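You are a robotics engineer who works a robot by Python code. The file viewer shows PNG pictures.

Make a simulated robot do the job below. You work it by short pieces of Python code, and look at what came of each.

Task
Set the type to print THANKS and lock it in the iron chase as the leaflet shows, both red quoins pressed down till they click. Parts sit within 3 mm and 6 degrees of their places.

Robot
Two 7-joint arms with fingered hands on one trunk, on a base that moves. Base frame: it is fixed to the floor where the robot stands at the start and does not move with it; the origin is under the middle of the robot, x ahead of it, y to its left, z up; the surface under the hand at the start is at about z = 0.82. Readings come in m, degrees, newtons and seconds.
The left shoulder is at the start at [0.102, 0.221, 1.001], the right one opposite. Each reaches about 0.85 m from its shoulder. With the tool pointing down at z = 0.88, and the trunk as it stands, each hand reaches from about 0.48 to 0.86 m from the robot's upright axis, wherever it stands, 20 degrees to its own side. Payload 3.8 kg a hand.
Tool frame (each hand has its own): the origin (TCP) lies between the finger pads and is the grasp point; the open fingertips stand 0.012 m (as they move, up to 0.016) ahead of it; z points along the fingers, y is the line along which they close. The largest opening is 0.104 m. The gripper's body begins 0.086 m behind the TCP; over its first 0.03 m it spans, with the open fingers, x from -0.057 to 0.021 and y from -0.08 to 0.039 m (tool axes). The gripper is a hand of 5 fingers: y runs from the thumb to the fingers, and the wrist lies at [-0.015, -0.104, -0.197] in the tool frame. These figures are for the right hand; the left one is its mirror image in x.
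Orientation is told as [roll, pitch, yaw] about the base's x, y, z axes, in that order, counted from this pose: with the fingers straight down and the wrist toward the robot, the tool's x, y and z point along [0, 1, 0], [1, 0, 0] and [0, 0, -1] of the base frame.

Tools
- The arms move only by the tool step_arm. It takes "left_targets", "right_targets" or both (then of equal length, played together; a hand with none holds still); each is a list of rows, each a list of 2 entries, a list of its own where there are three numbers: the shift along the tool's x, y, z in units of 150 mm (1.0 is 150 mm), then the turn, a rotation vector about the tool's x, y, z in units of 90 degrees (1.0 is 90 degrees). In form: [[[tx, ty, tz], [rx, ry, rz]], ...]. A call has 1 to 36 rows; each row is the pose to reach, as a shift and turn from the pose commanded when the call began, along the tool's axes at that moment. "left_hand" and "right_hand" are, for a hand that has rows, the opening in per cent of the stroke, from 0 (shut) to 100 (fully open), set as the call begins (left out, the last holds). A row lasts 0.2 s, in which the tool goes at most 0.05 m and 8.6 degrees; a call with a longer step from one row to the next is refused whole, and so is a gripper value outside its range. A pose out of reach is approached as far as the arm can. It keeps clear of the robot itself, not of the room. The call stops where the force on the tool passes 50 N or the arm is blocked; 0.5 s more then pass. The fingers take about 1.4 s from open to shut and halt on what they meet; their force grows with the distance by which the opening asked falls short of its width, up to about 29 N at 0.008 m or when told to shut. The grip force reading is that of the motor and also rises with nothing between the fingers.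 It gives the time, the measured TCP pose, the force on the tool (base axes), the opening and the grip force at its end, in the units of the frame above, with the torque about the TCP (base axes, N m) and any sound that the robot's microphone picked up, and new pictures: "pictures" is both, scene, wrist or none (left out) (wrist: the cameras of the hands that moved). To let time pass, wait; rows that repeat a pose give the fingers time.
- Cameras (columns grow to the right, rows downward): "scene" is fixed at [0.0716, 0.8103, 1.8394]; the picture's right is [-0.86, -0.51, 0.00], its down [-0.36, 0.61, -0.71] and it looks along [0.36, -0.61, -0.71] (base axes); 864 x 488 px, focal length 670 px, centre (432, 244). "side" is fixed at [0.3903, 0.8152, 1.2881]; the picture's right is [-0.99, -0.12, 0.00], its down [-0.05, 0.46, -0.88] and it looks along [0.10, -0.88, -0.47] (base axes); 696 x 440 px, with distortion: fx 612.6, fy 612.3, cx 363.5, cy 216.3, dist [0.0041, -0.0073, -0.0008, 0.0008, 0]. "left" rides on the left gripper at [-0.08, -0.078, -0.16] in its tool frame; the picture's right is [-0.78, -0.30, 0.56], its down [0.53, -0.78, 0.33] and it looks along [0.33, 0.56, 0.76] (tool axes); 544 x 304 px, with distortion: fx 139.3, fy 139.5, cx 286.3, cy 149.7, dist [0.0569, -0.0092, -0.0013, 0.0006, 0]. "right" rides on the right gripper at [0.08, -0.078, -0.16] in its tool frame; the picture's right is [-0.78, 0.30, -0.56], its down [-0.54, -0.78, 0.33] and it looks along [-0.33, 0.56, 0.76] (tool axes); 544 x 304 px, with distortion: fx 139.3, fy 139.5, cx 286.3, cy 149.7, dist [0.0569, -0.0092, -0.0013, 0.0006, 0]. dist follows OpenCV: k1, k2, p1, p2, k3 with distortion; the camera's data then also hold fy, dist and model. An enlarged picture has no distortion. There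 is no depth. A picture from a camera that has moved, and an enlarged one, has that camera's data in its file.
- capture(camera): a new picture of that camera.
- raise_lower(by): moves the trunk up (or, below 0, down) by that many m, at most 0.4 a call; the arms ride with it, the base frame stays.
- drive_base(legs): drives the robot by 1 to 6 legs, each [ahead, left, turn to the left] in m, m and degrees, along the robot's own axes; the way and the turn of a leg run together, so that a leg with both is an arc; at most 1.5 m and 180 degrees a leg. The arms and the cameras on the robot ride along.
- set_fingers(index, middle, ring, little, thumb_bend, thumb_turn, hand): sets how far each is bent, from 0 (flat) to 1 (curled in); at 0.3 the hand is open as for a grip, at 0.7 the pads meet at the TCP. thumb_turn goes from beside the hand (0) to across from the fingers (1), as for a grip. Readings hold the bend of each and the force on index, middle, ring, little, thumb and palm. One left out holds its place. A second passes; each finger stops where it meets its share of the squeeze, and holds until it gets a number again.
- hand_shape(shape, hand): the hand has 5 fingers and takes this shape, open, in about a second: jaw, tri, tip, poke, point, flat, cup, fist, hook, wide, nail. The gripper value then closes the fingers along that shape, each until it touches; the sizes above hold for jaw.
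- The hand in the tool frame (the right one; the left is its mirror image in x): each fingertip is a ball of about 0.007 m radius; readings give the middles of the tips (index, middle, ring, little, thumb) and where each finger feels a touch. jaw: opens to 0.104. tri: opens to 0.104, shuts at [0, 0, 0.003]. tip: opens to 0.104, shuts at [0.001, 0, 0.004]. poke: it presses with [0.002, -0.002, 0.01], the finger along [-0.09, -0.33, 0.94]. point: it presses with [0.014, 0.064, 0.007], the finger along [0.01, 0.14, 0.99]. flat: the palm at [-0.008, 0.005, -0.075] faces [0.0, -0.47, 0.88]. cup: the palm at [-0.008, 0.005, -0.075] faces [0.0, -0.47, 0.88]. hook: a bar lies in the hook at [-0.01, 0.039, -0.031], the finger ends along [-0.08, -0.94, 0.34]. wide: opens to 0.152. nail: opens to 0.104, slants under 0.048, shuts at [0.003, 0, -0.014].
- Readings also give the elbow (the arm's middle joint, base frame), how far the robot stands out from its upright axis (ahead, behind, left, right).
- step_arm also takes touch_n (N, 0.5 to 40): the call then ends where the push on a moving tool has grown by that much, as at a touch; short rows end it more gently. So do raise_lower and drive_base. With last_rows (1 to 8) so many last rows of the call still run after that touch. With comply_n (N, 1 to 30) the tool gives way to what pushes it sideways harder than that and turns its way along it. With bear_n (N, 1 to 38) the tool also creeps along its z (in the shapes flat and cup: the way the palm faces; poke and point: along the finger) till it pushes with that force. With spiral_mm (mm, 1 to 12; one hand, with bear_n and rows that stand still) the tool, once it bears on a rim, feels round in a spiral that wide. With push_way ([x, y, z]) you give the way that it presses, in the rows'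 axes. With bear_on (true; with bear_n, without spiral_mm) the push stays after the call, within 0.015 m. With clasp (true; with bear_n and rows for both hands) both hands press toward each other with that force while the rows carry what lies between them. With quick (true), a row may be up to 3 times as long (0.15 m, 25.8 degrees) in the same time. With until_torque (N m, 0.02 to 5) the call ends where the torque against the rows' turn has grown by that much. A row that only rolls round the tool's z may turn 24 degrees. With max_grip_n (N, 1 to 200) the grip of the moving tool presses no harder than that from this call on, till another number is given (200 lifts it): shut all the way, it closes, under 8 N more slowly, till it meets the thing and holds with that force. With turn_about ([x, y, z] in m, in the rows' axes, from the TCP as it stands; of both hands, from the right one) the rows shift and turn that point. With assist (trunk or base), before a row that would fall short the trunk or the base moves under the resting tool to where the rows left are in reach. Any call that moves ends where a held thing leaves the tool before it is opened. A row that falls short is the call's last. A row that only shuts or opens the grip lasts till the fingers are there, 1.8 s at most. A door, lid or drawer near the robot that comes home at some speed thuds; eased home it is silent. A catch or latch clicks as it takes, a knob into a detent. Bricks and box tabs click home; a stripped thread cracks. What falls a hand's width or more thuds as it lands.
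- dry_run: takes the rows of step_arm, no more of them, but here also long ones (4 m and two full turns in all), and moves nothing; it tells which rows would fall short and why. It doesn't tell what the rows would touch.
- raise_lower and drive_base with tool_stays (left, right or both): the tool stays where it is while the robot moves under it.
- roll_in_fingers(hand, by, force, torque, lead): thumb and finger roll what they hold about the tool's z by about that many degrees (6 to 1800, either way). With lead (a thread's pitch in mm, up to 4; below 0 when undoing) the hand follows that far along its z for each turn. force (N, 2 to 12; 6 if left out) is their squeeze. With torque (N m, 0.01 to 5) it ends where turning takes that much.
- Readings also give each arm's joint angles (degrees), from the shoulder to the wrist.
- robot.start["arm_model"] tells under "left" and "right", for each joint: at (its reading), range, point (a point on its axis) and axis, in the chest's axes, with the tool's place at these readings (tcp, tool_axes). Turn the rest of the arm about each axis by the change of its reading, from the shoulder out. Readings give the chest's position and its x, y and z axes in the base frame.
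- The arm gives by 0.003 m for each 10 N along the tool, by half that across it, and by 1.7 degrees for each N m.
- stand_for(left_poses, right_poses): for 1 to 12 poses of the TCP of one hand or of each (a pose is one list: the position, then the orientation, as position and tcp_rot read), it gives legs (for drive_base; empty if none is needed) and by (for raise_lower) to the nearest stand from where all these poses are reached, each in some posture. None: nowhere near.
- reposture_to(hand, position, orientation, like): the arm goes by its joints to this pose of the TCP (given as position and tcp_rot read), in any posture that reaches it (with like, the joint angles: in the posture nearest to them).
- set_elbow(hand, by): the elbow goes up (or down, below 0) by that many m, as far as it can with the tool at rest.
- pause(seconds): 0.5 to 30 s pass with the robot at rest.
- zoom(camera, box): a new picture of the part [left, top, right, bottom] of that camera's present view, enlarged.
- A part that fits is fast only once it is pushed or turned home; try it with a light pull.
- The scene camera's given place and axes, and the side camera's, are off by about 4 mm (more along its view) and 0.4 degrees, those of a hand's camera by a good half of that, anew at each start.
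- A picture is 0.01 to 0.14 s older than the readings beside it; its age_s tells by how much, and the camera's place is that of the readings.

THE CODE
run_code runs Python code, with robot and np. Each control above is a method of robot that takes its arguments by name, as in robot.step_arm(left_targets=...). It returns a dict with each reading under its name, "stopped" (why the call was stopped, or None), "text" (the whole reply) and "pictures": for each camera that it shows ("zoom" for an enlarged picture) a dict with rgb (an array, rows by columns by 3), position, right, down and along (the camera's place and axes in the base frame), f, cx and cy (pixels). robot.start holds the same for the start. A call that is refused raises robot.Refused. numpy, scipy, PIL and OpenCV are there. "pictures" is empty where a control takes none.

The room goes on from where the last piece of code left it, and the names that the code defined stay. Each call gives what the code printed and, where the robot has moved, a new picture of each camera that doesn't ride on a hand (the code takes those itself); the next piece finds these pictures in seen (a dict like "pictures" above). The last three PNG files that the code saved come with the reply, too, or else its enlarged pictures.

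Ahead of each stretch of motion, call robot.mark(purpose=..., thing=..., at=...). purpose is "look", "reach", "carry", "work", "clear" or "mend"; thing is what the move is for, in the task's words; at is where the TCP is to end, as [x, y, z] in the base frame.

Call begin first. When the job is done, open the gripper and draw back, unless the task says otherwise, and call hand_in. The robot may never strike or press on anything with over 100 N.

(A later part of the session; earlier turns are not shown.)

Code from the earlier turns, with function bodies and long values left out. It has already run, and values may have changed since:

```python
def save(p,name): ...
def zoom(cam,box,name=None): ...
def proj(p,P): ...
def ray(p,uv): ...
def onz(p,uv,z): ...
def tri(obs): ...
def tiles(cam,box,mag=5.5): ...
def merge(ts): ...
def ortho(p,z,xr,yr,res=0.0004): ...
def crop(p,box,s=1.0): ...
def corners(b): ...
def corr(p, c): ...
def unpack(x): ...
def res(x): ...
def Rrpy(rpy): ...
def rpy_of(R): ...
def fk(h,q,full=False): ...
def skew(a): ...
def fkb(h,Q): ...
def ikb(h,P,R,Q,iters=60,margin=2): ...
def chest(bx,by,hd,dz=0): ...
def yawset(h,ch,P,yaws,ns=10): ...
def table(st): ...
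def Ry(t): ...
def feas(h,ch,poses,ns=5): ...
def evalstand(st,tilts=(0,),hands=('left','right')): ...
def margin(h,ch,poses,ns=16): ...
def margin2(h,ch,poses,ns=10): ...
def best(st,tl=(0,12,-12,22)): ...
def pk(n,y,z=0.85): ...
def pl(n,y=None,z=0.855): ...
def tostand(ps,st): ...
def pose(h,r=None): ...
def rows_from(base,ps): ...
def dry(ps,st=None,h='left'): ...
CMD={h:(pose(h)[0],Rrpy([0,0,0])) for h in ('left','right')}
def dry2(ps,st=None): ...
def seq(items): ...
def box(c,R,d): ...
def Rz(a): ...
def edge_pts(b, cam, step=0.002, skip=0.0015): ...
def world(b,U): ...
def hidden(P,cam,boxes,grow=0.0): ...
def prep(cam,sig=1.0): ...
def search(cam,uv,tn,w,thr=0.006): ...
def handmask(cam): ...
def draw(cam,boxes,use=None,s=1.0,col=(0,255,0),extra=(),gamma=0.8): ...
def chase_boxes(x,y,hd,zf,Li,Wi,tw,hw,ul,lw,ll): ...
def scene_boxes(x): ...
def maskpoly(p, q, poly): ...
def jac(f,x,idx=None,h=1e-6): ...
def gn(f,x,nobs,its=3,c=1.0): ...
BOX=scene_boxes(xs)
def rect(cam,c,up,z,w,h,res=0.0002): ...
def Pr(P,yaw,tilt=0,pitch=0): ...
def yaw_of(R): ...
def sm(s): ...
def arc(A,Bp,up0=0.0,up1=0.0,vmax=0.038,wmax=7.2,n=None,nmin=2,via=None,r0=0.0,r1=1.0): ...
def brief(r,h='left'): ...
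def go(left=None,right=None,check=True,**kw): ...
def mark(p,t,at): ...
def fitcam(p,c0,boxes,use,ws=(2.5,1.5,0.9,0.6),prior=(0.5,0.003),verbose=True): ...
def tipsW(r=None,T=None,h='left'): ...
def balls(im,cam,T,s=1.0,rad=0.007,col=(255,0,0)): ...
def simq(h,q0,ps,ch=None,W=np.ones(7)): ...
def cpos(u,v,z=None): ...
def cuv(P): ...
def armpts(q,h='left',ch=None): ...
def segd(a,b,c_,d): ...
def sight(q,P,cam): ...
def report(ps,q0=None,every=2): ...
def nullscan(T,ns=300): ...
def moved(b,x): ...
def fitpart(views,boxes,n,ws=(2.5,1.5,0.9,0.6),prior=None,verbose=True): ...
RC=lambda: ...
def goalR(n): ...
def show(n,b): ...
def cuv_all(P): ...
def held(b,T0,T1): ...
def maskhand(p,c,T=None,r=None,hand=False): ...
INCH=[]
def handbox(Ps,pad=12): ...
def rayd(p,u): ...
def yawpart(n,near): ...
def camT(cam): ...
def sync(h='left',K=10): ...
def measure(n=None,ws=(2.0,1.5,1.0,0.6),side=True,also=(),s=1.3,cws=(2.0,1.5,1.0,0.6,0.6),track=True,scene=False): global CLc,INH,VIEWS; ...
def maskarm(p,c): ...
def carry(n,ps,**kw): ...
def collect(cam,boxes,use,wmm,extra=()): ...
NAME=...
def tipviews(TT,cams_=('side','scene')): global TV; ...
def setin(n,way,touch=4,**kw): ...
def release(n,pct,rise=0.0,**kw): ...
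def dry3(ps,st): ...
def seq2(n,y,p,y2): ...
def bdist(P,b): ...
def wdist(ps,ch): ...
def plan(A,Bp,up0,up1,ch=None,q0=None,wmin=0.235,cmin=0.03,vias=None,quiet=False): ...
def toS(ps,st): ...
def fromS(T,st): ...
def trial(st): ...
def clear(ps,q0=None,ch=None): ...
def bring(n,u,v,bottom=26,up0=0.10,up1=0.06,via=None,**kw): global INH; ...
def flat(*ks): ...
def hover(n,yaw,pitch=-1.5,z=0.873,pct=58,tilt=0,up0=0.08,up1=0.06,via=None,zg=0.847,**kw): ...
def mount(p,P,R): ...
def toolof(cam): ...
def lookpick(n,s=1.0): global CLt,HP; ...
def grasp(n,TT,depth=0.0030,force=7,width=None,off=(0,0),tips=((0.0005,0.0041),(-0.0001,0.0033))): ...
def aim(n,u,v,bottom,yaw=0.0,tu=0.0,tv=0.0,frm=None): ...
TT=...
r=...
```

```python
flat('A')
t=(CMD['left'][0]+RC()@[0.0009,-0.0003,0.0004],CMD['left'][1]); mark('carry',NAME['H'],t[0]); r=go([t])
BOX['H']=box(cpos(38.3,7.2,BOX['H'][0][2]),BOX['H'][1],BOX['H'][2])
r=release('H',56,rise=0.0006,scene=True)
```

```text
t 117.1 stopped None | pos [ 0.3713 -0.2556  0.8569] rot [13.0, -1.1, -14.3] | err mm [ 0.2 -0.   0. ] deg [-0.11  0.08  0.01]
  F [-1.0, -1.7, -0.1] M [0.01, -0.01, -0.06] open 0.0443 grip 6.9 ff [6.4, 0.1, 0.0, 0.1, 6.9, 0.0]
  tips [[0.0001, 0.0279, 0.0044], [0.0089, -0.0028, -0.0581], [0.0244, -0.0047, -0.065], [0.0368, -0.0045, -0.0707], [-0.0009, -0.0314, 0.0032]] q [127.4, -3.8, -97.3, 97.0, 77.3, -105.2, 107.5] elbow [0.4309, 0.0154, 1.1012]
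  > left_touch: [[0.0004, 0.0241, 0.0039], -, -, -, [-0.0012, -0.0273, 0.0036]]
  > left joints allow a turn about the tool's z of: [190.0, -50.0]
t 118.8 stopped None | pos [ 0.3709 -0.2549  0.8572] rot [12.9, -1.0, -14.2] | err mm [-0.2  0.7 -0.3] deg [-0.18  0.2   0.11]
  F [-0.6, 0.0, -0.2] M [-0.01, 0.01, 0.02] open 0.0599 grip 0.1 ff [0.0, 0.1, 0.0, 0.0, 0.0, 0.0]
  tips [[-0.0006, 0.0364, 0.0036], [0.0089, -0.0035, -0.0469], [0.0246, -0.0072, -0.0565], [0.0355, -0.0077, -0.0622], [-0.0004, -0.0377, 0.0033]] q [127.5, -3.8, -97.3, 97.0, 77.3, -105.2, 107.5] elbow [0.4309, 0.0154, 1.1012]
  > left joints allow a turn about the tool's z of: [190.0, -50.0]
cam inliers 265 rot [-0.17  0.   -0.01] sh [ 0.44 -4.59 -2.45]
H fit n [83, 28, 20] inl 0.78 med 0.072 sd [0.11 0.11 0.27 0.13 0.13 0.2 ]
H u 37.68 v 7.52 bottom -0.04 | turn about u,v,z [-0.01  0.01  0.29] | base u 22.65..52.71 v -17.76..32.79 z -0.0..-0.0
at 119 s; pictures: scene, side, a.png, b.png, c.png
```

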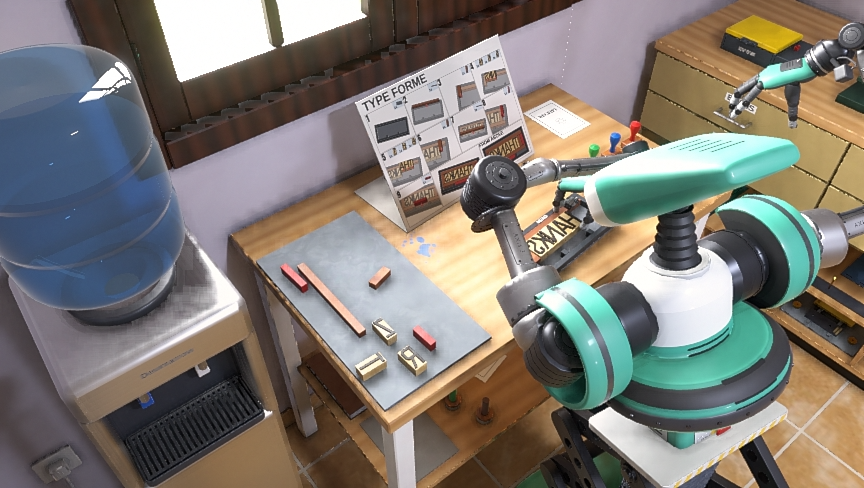

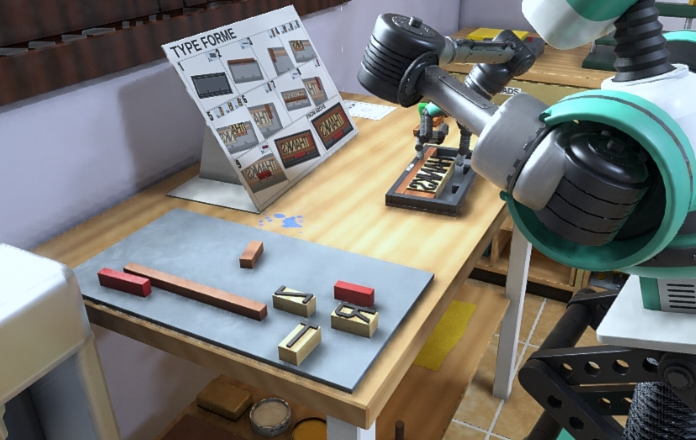

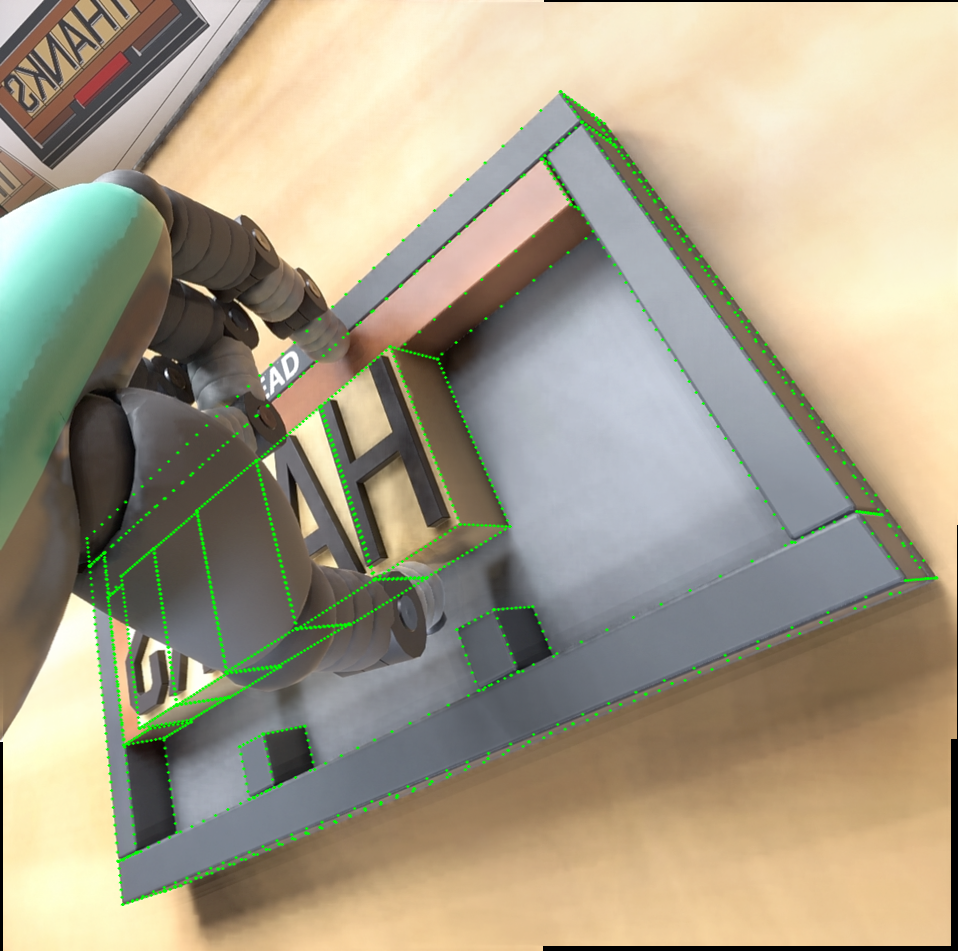

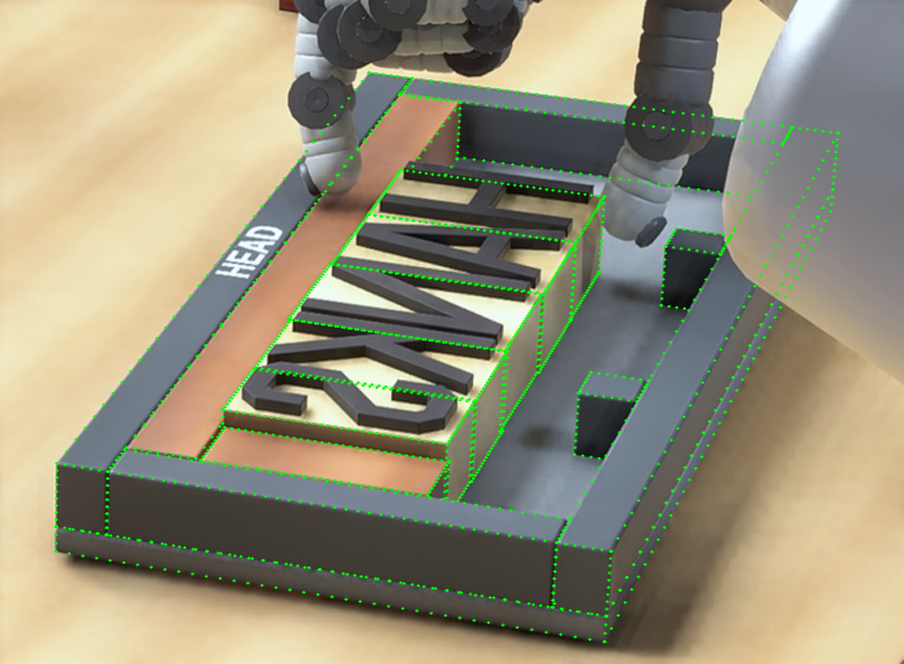

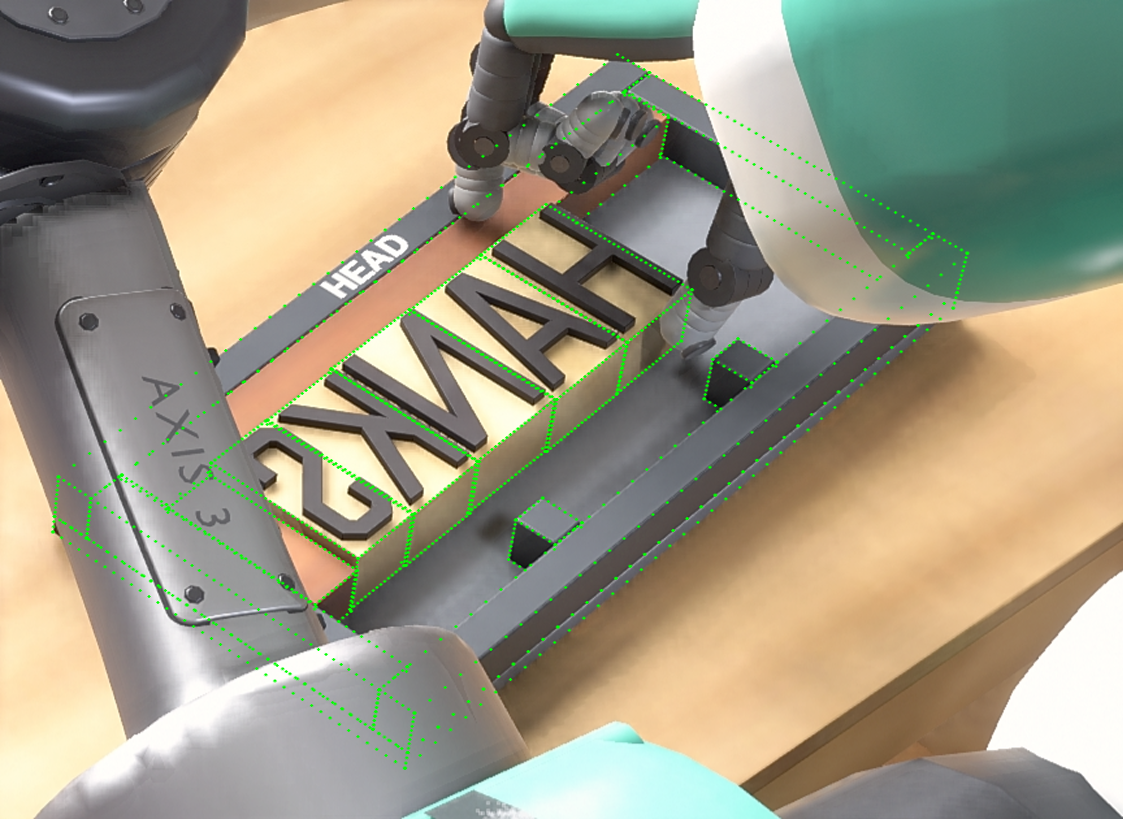

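```python
flat('H')
r=hover('T',yawpart('T',-112),pitch=-1.5,up0=0.09)
if r: TT=lookpick('T'); tipviews(TT)
```

```text
plan (0.08, 0, 1) rows 20 {'leaflet': (0.185, 'hand', 0), 'cooler': (0.082, 'wrist', 19), 'bottle': (0.114, 'wrist', 18), 'tray': (0.13, 'elbow', 9)}
clearance {'leaflet': (0.185, 'hand', 0), 'cooler': (0.072, 'wrist', 20), 'bottle': (0.114, 'wrist', 18), 'tray': (0.112, 'wrist', 20)}
every row is in reach
t 123.2 stopped None | pos [0.5264 0.2745 0.8719] rot [-0.1, -1.5, -111.7] | err mm [-0.8 -1.5 -1.1] deg [0.04 0.09 0.09]
  F [0.5, -0.3, -0.4] M [0.04, 0.01, -0.01] open 0.0622 grip 0.0 ff [0.0, 0.1, 0.0, 0.0, 0.0, 0.0]
  tips [[0.0003, 0.0363, 0.0033], [0.0089, -0.0035, -0.0469], [0.0251, -0.0073, -0.0551], [0.0355, -0.0077, -0.0622], [0.0005, -0.0384, 0.0027]] q [126.7, 113.5, -91.7, 109.4, 127.3, -100.6, -76.9] elbow [0.2847, 0.4793, 0.9743]
  > left joints allow a turn about the tool's z of: [40.0, -100.0]
cam fit: n 271 inl 0.85 med mm 0.07 rot [-0.3  -0.12 -0.04] sh [ 0.43 -3.54 -3.33]
true-read [ 0.3 -0.3  0.7] true-cmd [-0.5 -1.8 -0.4] rot [-0.12 -0.15 -0.11]
at 123 s; pictures: scene, side, a.png, b.png
```

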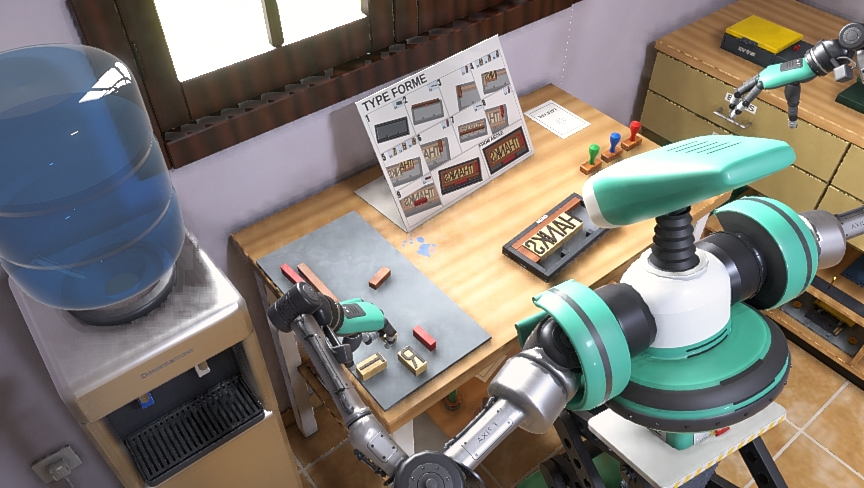

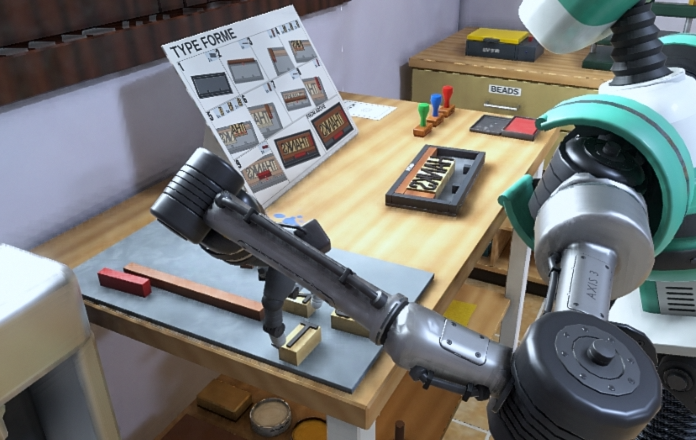

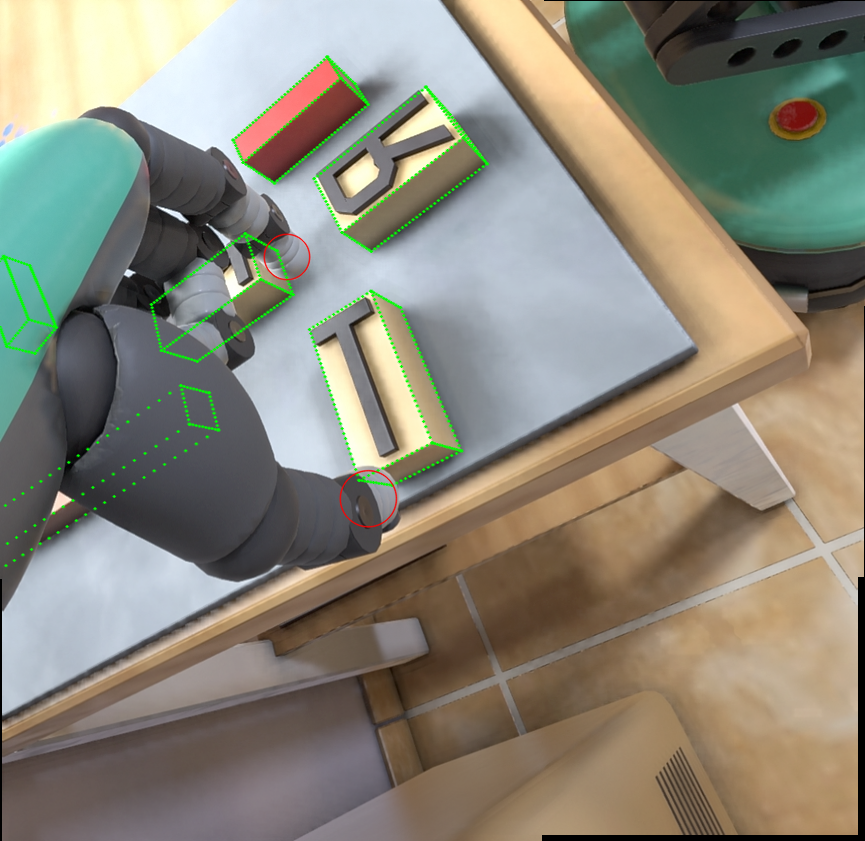

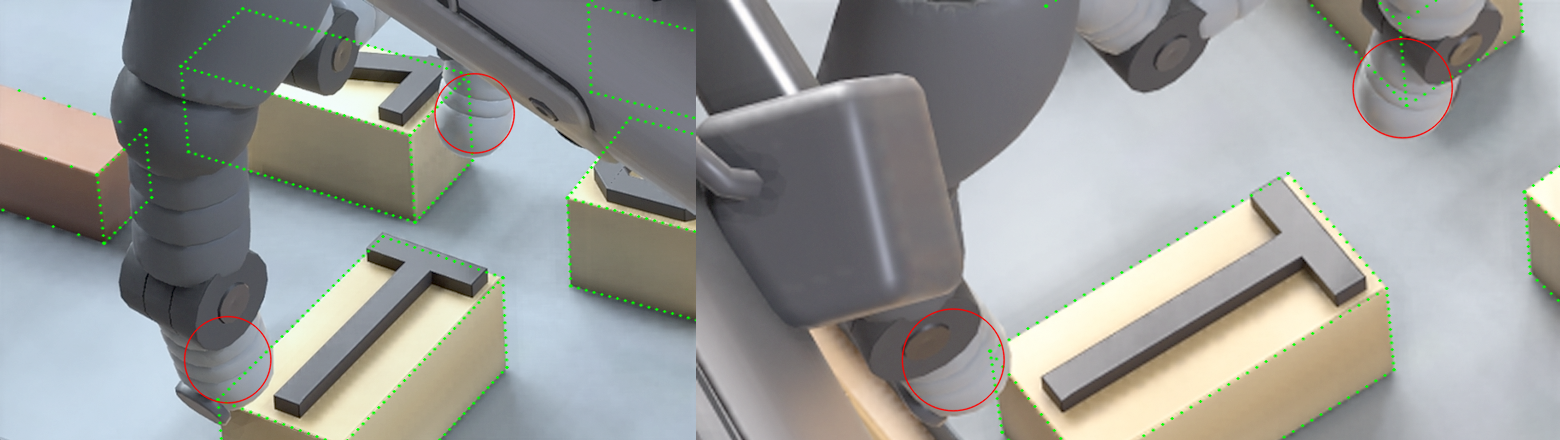

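```python
r=grasp('T',TT)
if r:
    t=aim('T',68.0,4.5,26); print(rpy_of(t[1]))
    r=bring('T',68.0,4.5,26,up0=0.11)
    if r: measure('T',ws=(4,3,2,1.2,0.7),cws=(3,2,1.5,1,0.6),also=['H'],scene=False)
```

```text
descent [  0.1   1.4 -24.5]
t 124.3 stopped None | pos [0.5281 0.2774 0.848 ] rot [0.0, -1.5, -111.6] | err mm [ 0.7 -0.  -0.5] deg [-0.  -0.   0.2]
  F [0.3, 0.2, 0.1] M [0.0, -0.01, 0.0] open 0.0622 grip 0.0 ff [0.1, 0.0, 0.1, 0.0, 0.1, 0.0]
  tips [[0.0003, 0.0363, 0.0033], [0.0089, -0.0035, -0.0469], [0.0251, -0.0073, -0.0551], [0.0355, -0.0077, -0.0622], [0.0005, -0.0384, 0.0027]] q [125.0, 114.8, -94.4, 109.9, 125.9, -97.8, -80.1] elbow [0.2787, 0.4782, 0.9724]
  > left joints allow a turn about the tool's z of: [40.0, -90.0]
t 125.8 stopped None | pos [0.5281 0.2774 0.8483] rot [0.0, -1.5, -111.6] | err mm [ 0.7 -0.  -0.2] deg [-0.  -0.   0.2]
  F [0.2, -0.8, -0.3] M [0.03, 0.01, 0.0] open 0.0438 grip 7.6 ff [6.7, 0.0, 0.0, 0.0, 6.8, 0.0]
  tips [[-0.0009, 0.0286, 0.0033], [0.0095, -0.0029, -0.053], [0.0249, -0.0076, -0.0608], [0.0355, -0.007, -0.0666], [0.0002, -0.0316, 0.0025]] q [125.1, 114.8, -94.3, 109.9, 125.9, -97.8, -80.1] elbow [0.2787, 0.4782, 0.9724]
  > left_touch: [[-0.0016, 0.0241, 0.0041], -, -, -, [0.0001, -0.0259, 0.0034]]
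  > left joints allow a turn about the tool's z of: [40.0, -90.0]
[ -0.     -1.5   -14.283]
plan (0.08, 0, 1) rows 21 {'leaflet': (0.188, 'hand', 10), 'cooler': (0.074, 'wrist', 0), 'bottle': (0.114, 'wrist', 0), 'tray': (0.12, 'wrist', 0)}
t 130.7 stopped None | pos [ 0.3584 -0.285   0.8749] rot [0.1, -1.5, -14.5] | err mm [0.1 0.2 0.5] deg [ 0.1  -0.02 -0.21]
  F [-1.4, 0.1, 0.2] M [0.0, 0.01, 0.01] open 0.0437 grip 7.0 ff [6.7, 0.1, 0.1, 0.0, 6.6, 0.0]
  tips [[-0.0009, 0.0286, 0.0033], [0.0089, -0.002, -0.0592], [0.0252, -0.0038, -0.065], [0.0371, -0.0062, -0.0704], [0.0002, -0.0316, 0.0025]] q [129.6, -1.3, -94.9, 100.5, 75.1, -97.9, 114.6] elbow [0.4385, 0.0303, 1.1082]
  > left_touch: [[0.0004, 0.0232, 0.0041], -, -, -, [-0.0004, -0.0267, 0.0026]]
  > left joints allow a turn about the tool's z of: [220.0, -70.0]
cam inliers 276 rot [-0.26  0.05 -0.02] sh [ 0.91 -3.33 -1.39]
T fit n [74, 65] inl 0.86 med 0.075 sd [0.4  0.36 0.23 0.11 0.09 0.1 ]
T u 68.49 v 3.19 bottom 26.58 | turn about u,v,z [-0.43  0.23 -0.72] | base u 55.63..81.27 v -22.24..28.47 z 26.3..26.8
H fit n [32] inl 0.81 med 0.067 sd [0.11 0.11 0.81 0.2  1.04 0.29]
H u 37.92 v 7.64 bottom -0.08 | turn about u,v,z [-0.01  0.   -0.24] | base u 22.91..52.93 v -17.62..32.91 z -0.1..-0.1
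at 131 s; pictures: scene, side, a.png, b.png
```

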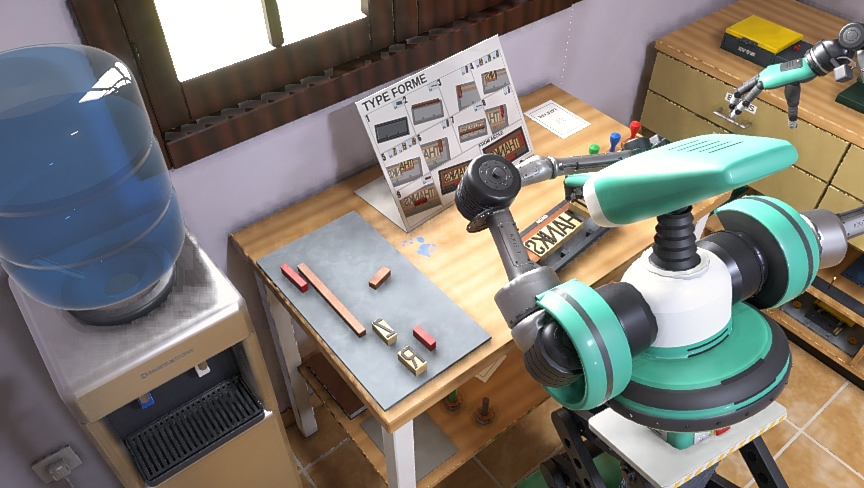

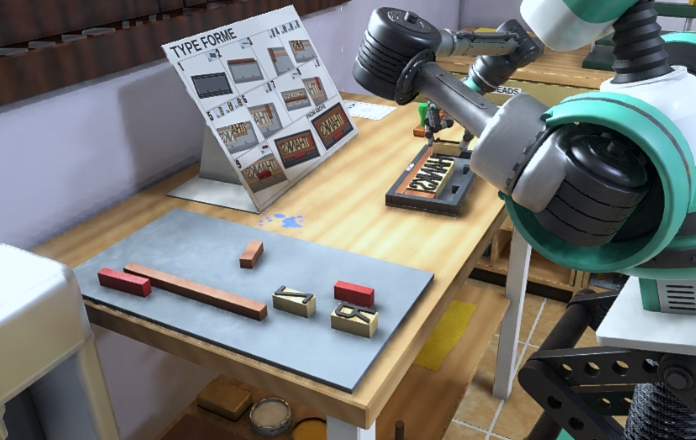

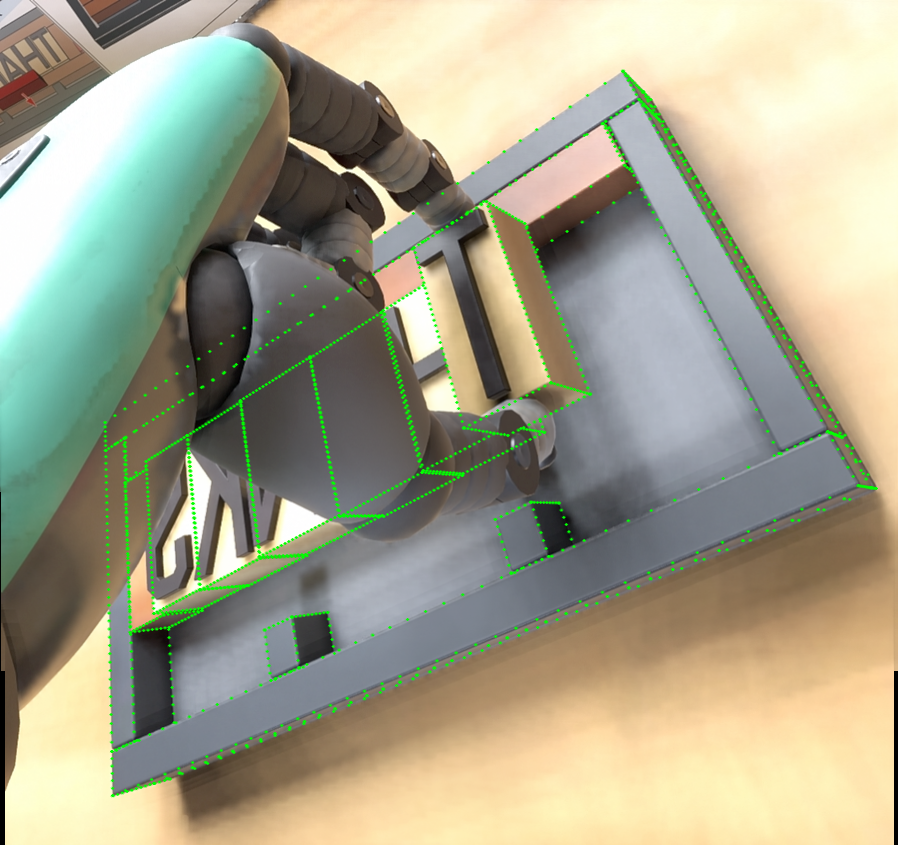

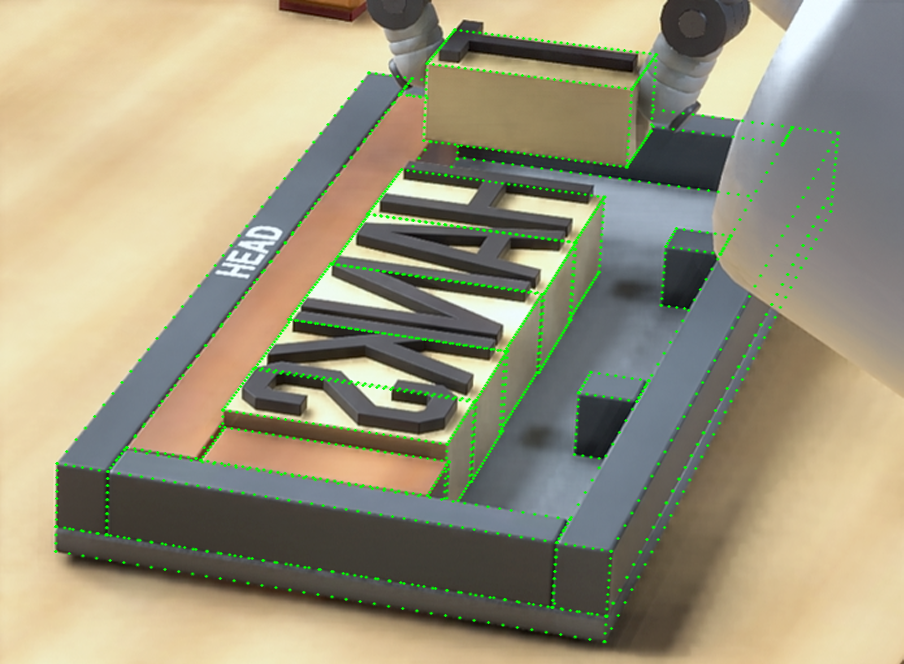

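```python
flat('H')
print(INCH, CMD['left'])
```

```text
['B2', 'F2', 'N', 'K', 'S', 'A', 'H'] (array([ 0.3583, -0.2852,  0.8744]), array([[ 0.2467,  0.9688,  0.0254],
       [ 0.9691, -0.2466, -0.0065],
       [-0.    ,  0.0262, -0.9997]]))
at 131 s; pictures: none, as the robot has not moved
```

```python
r=setin('T',[(67.8,4.6,23),(67.0,6.0,17),(66.6,6.5,12),(65.4,6.9,9.4),(65.1,8.1,8.6)],also=['H'])
print(r['stopped'])
```

```text
t 132.2 stopped None | pos [ 0.364  -0.2833  0.8553] rot [-0.3, -1.7, -13.4] | err mm [ 0.1 -0.2 -1.1] deg [-0.01  0.23  0.15]
  F [-0.6, 0.1, -0.2] M [-0.02, -0.01, -0.01] open 0.0443 grip 6.9 ff [7.0, 0.1, 0.1, 0.0, 7.1, 0.1]
  tips [[0.0013, 0.0288, 0.0041], [0.0089, -0.002, -0.0592], [0.0252, -0.0038, -0.065], [0.0371, -0.0062, -0.0704], [0.0008, -0.0326, 0.0031]] q [128.9, -1.2, -97.4, 101.4, 73.8, -96.3, 117.0] elbow [0.44, 0.0288, 1.1036]
  > left_touch: [[-0.0004, 0.0241, 0.0041], -, -, -, [0.0011, -0.0273, 0.0022]]
  > left joints allow a turn about the tool's z of: [220.0, -80.0]
cam inliers 243 rot [-0.07  0.05 -0.04] sh [ 0.17 -3.19 -1.18]
T u 65.80 v 7.67 bottom 7.53 | turn about u,v,z [ 0.06 -0.16  0.15] | base u 53.26..78.40 v -17.55..32.92 z 7.5..7.6
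T fit n [72, 35] inl 0.88 med 0.043 sd [0.41 0.42 0.27 0.14 0.09 0.14]
T u 65.20 v 7.36 bottom 7.63 | turn about u,v,z [0.13 0.03 0.9 ] | base u 52.29..78.09 v -18.01..32.78 z 7.6..7.7
H fit n [26] inl 0.81 med 0.091 sd [0.11 0.11 0.88 0.26 1.19 0.29]
H u 38.11 v 7.68 bottom -0.08 | turn about u,v,z [-0.    0.   -0.05] | base u 23.19..53.03 v -17.53..32.89 z -0.1..-0.1
None
at 132 s; pictures: scene, side, a.png, b.png
```

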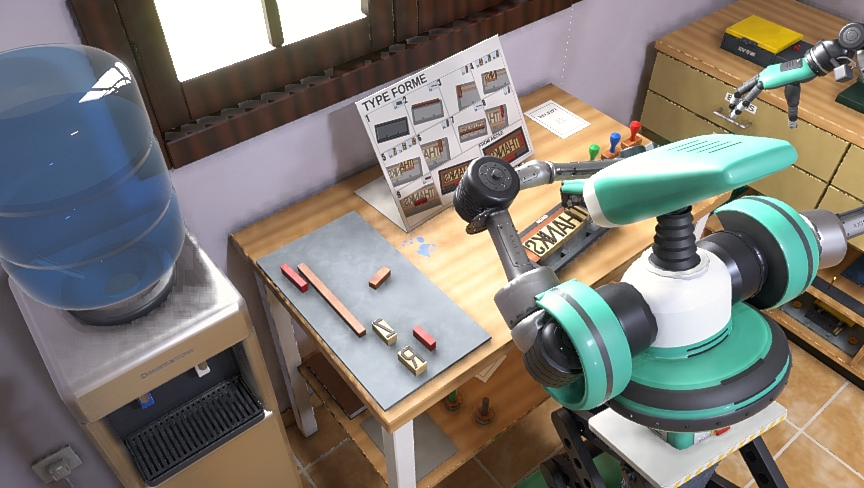

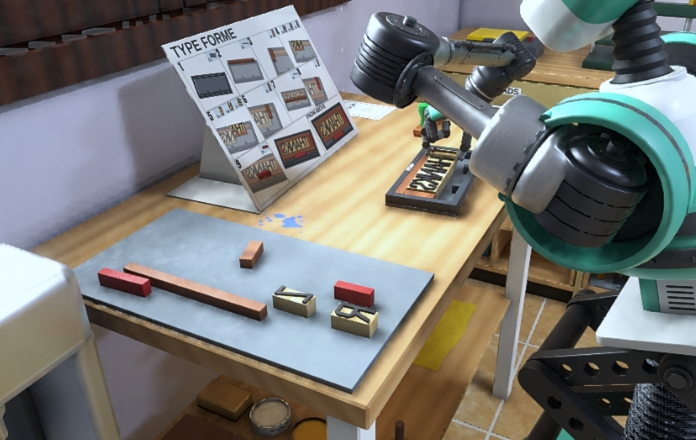

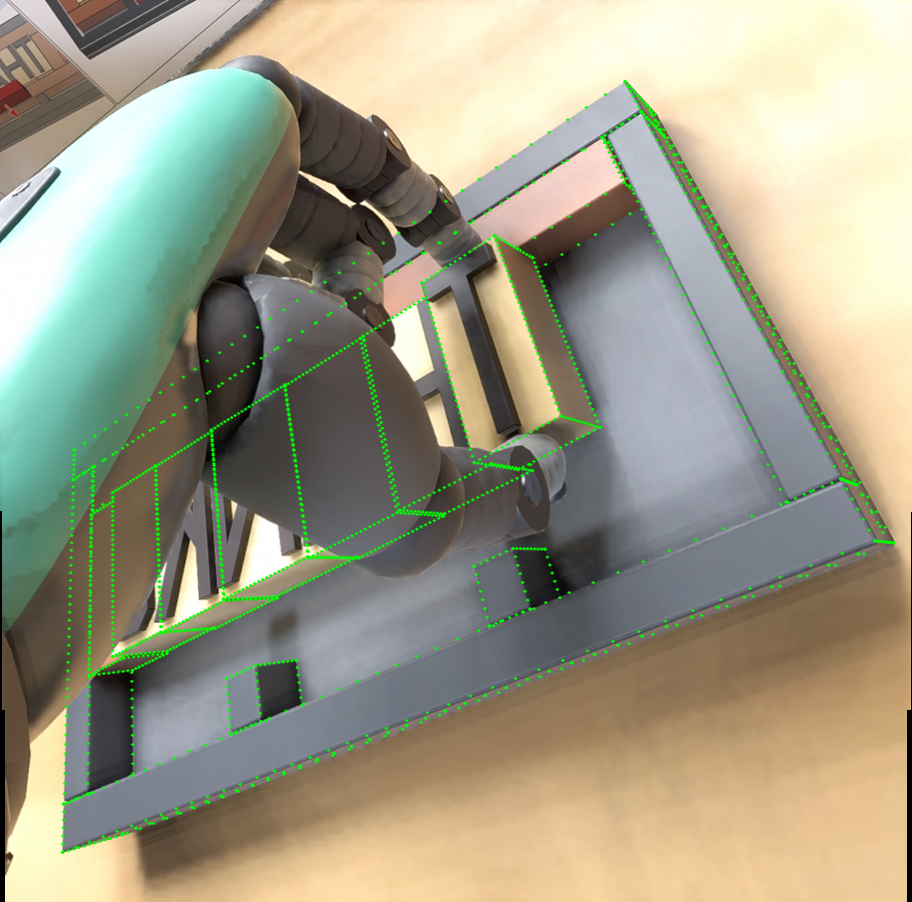

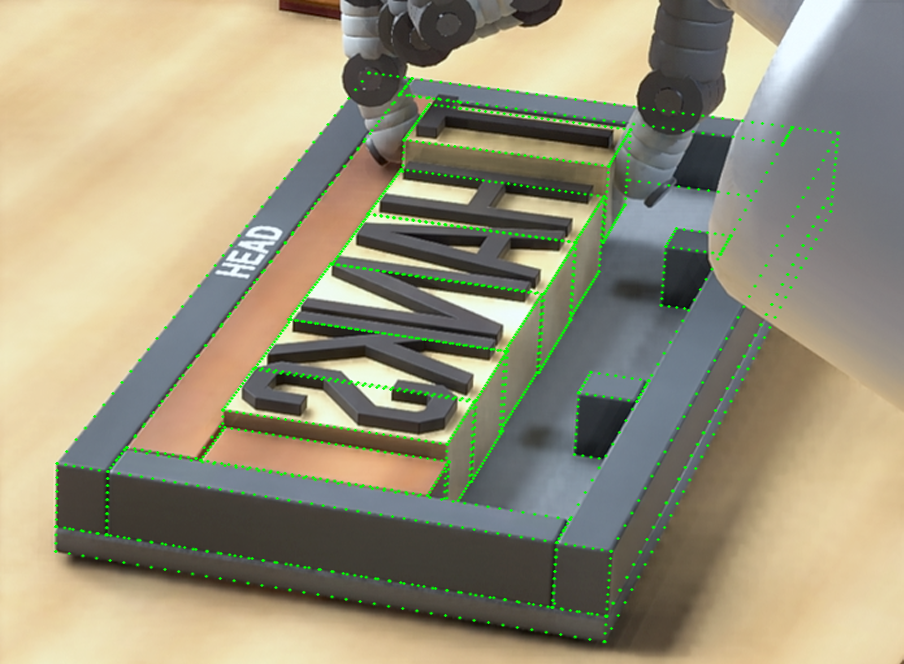

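```python
r=release('T',56,rise=0.0007); flat('T')
```

```text
t 133.9 stopped None | pos [ 0.3629 -0.2829  0.8553] rot [-0.2, -1.7, -13.4] | err mm [-1.   0.2 -1.8] deg [0.09 0.21 0.16]
  F [0.7, -0.4, -0.7] M [0.0, -0.01, 0.01] open 0.0603 grip 0.0 ff [0.1, 0.0, 0.1, 0.1, 0.0, 0.0]
  tips [[0.0, 0.0359, 0.0044], [0.0094, -0.0038, -0.0476], [0.0251, -0.0076, -0.0559], [0.0359, -0.0077, -0.0631], [-0.0003, -0.0371, 0.004]] q [128.9, -1.2, -97.4, 101.3, 73.9, -96.3, 117.0] elbow [0.44, 0.0288, 1.1036]
  > left joints allow a turn about the tool's z of: [220.0, -80.0]
cam inliers 223 rot [-0.21 -0.12 -0.1 ] sh [ 2.29 -2.35 -1.57]
T fit n [83, 25] inl 0.87 med 0.078 sd [0.11 0.11 0.26 0.13 0.1  0.22]
T u 64.99 v 7.44 bottom 0.07 | turn about u,v,z [-0.02  0.02  0.84] | base u 52.12..77.85 v -17.95..32.81 z 0.1..0.1
at 134 s; pictures: scene, side, a.png, b.png
```

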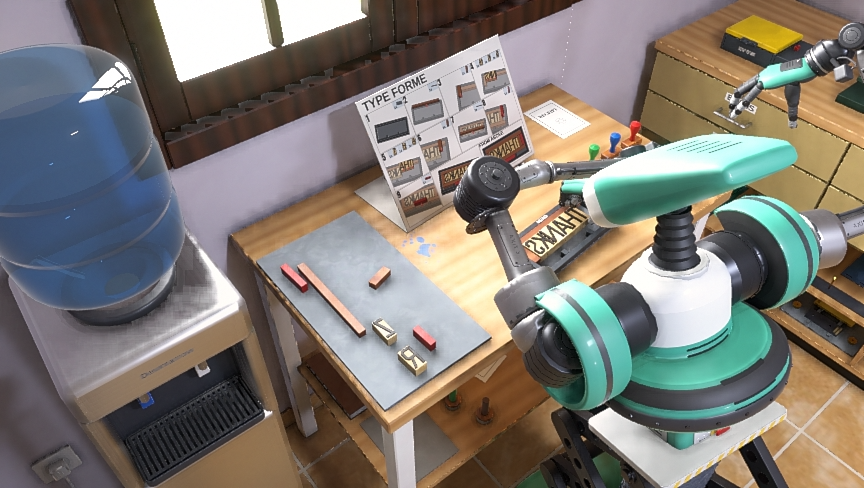

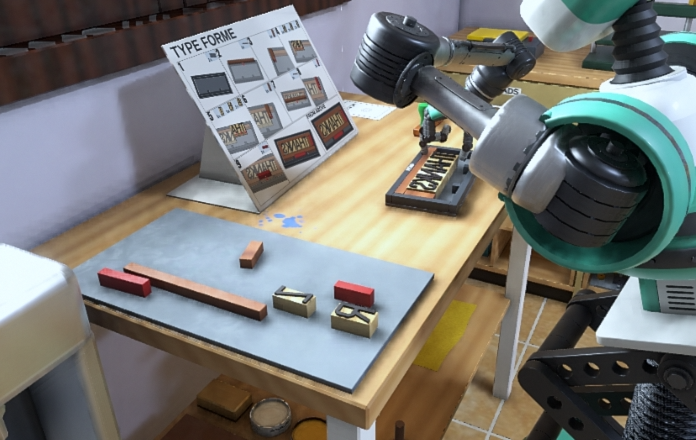

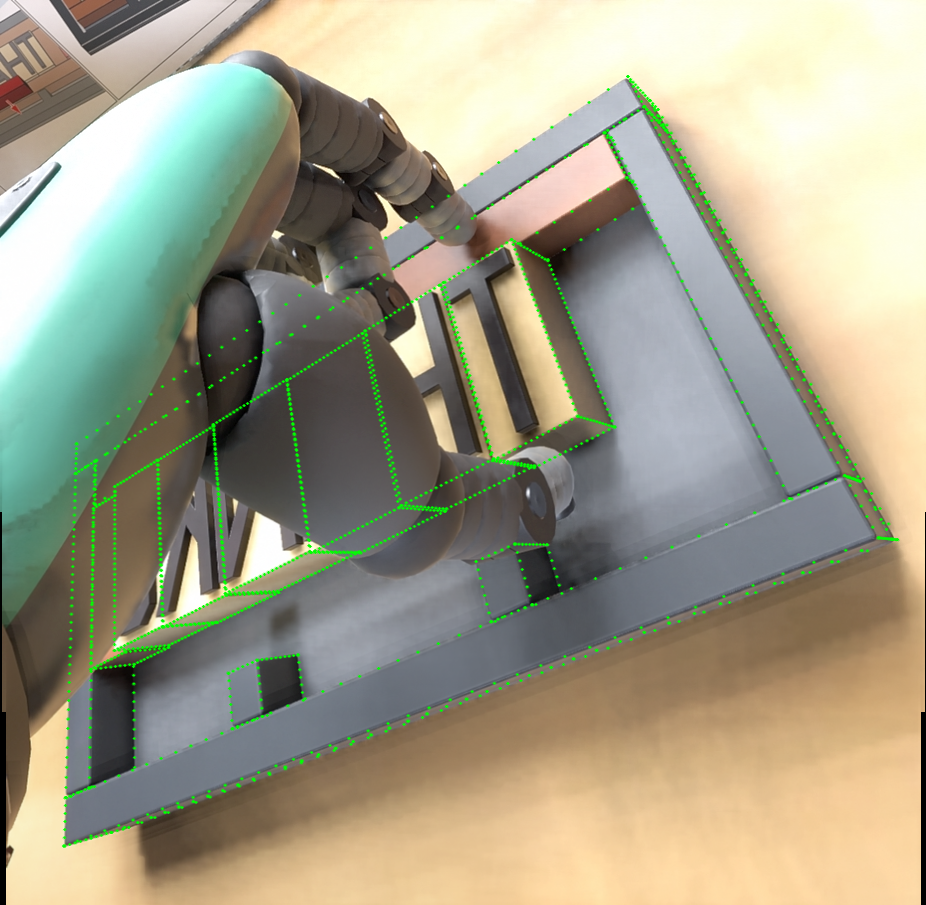

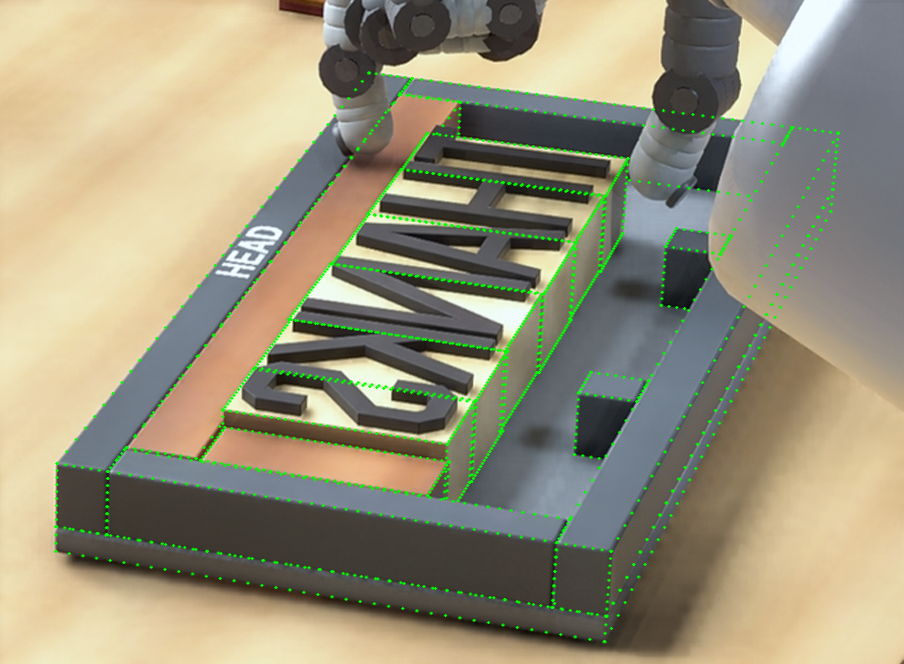

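```python
for k,b in BOX.items():
    print(k, b[0].round(4), round(np.degrees(np.arctan2(b[1][1,0],b[1][0,0])),1), np.round(b[2],4), NAME.get(k))
```

```text
H [ 0.3702 -0.2569  0.8377] -14.3 [0.0504 0.0298 0.0196] type H
K [ 0.3933 -0.1646  0.8378] -14.2 [0.0504 0.0278 0.0198] type K
S [ 0.3999 -0.1395  0.8376] -14.3 [0.0504 0.0229 0.0196] type S
Q1 [0.7831 0.1803 0.8383] -16.0 [0.0742 0.0136 0.0206] long red quoin
B1 [0.6891 0.1847 0.8358] -19.9 [0.2234 0.0155 0.0156] long bar for the foot
F1 [0.6363 0.0894 0.8358] -93.2 [0.0504 0.0175 0.0156] short bar for the right end
B2 [ 0.4121 -0.2282  0.8356] -104.3 [0.2233 0.0157 0.0155] long bar for the head
A [ 0.3776 -0.2262  0.8378] -14.0 [0.0504 0.0317 0.0199] type A
N [ 0.3861 -0.1944  0.8378] -14.6 [0.0504 0.0338 0.0198] type N
Q2 [0.4782 0.1737 0.8382] -16.7 [0.0503 0.0137 0.0205] short red quoin
Z [0.5507 0.1991 0.8379] -19.7 [0.0504 0.0214 0.0199] None
R [0.4707 0.2278 0.8379] -16.8 [0.0503 0.0265 0.0198] None
T [ 0.3634 -0.2829  0.8378] -13.4 [0.0504 0.025  0.0198] type T
F2 [ 0.4044 -0.1195  0.8357] -14.3 [0.0504 0.0176 0.0156] short bar for the left end
wH [ 0.4255 -0.2317  0.8356] -104.3 [0.2481 0.0115 0.0152] None
wF [ 0.3189 -0.2045  0.8356] -104.3 [0.2481 0.0115 0.0152] None
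wL [ 0.4014 -0.1035  0.8356] -104.3 [0.0115 0.0985 0.0152] None
wR [ 0.343  -0.3328  0.8356] -104.3 [0.0115 0.0985 0.0152] None
lL [ 0.3417 -0.165   0.8356] -104.3 [0.0116 0.0131 0.0152] None
lR [ 0.32   -0.2502  0.8356] -104.3 [0.0116 0.0131 0.0152] None
plate [ 0.3722 -0.2181  0.825 ] -104.3 [0.2483 0.1216 0.006 ] None
at 134 s; pictures: none, as the robot has not moved
```

```python
r=hover('F1',-93.2,z=0.871,pct=58,zg=0.843)
if r is not None and not r['stopped']:
    TT=lookpick('F1'); tipviews(TT)
```

```text
plan (0, 0, 1) rows 17 {'leaflet': (0.094, 'hand', 12), 'cooler': (0.118, 'fore', 16), 'bottle': (0.147, 'wrist', 16), 'tray': (0.115, 'elbow', 16)}
clearance {'leaflet': (0.094, 'hand', 12), 'cooler': (0.114, 'fore', 17), 'bottle': (0.147, 'wrist', 17), 'tray': (0.101, 'wrist', 17)}
every row is in reach
t 137.6 stopped None | pos [0.6373 0.0909 0.871 ] rot [0.0, -1.6, -93.0] | err mm [1.  1.5 0. ] deg [-0.1   0.01  0.2 ]
  F [0.0, -0.3, 1.3] M [-0.01, -0.04, -0.01] open 0.0604 grip 0.0 ff [0.0, 0.0, 0.0, 0.0, 0.0, 0.0]
  tips [[0.0, 0.0359, 0.0044], [0.0094, -0.0038, -0.0476], [0.0251, -0.0071, -0.0539], [0.0359, -0.0076, -0.0615], [0.0011, -0.0377, 0.0032]] q [112.4, 83.7, -84.8, 100.7, 120.5, -72.2, -48.5] elbow [0.4117, 0.4171, 1.0149]
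  > left joints allow a turn about the tool's z of: [130.0, -210.0]
cam fit: n 220 inl 0.9 med mm 0.064 rot [-0.35  0.01 -0.  ] sh [-0.26 -4.17 -0.55]
true-read [-0.6 -2.8 -0.1] true-cmd [ 0.4 -1.4 -0.1] rot [-0.11 -0.03  0.08]
at 138 s; pictures: scene, side, a.png, b.png
```

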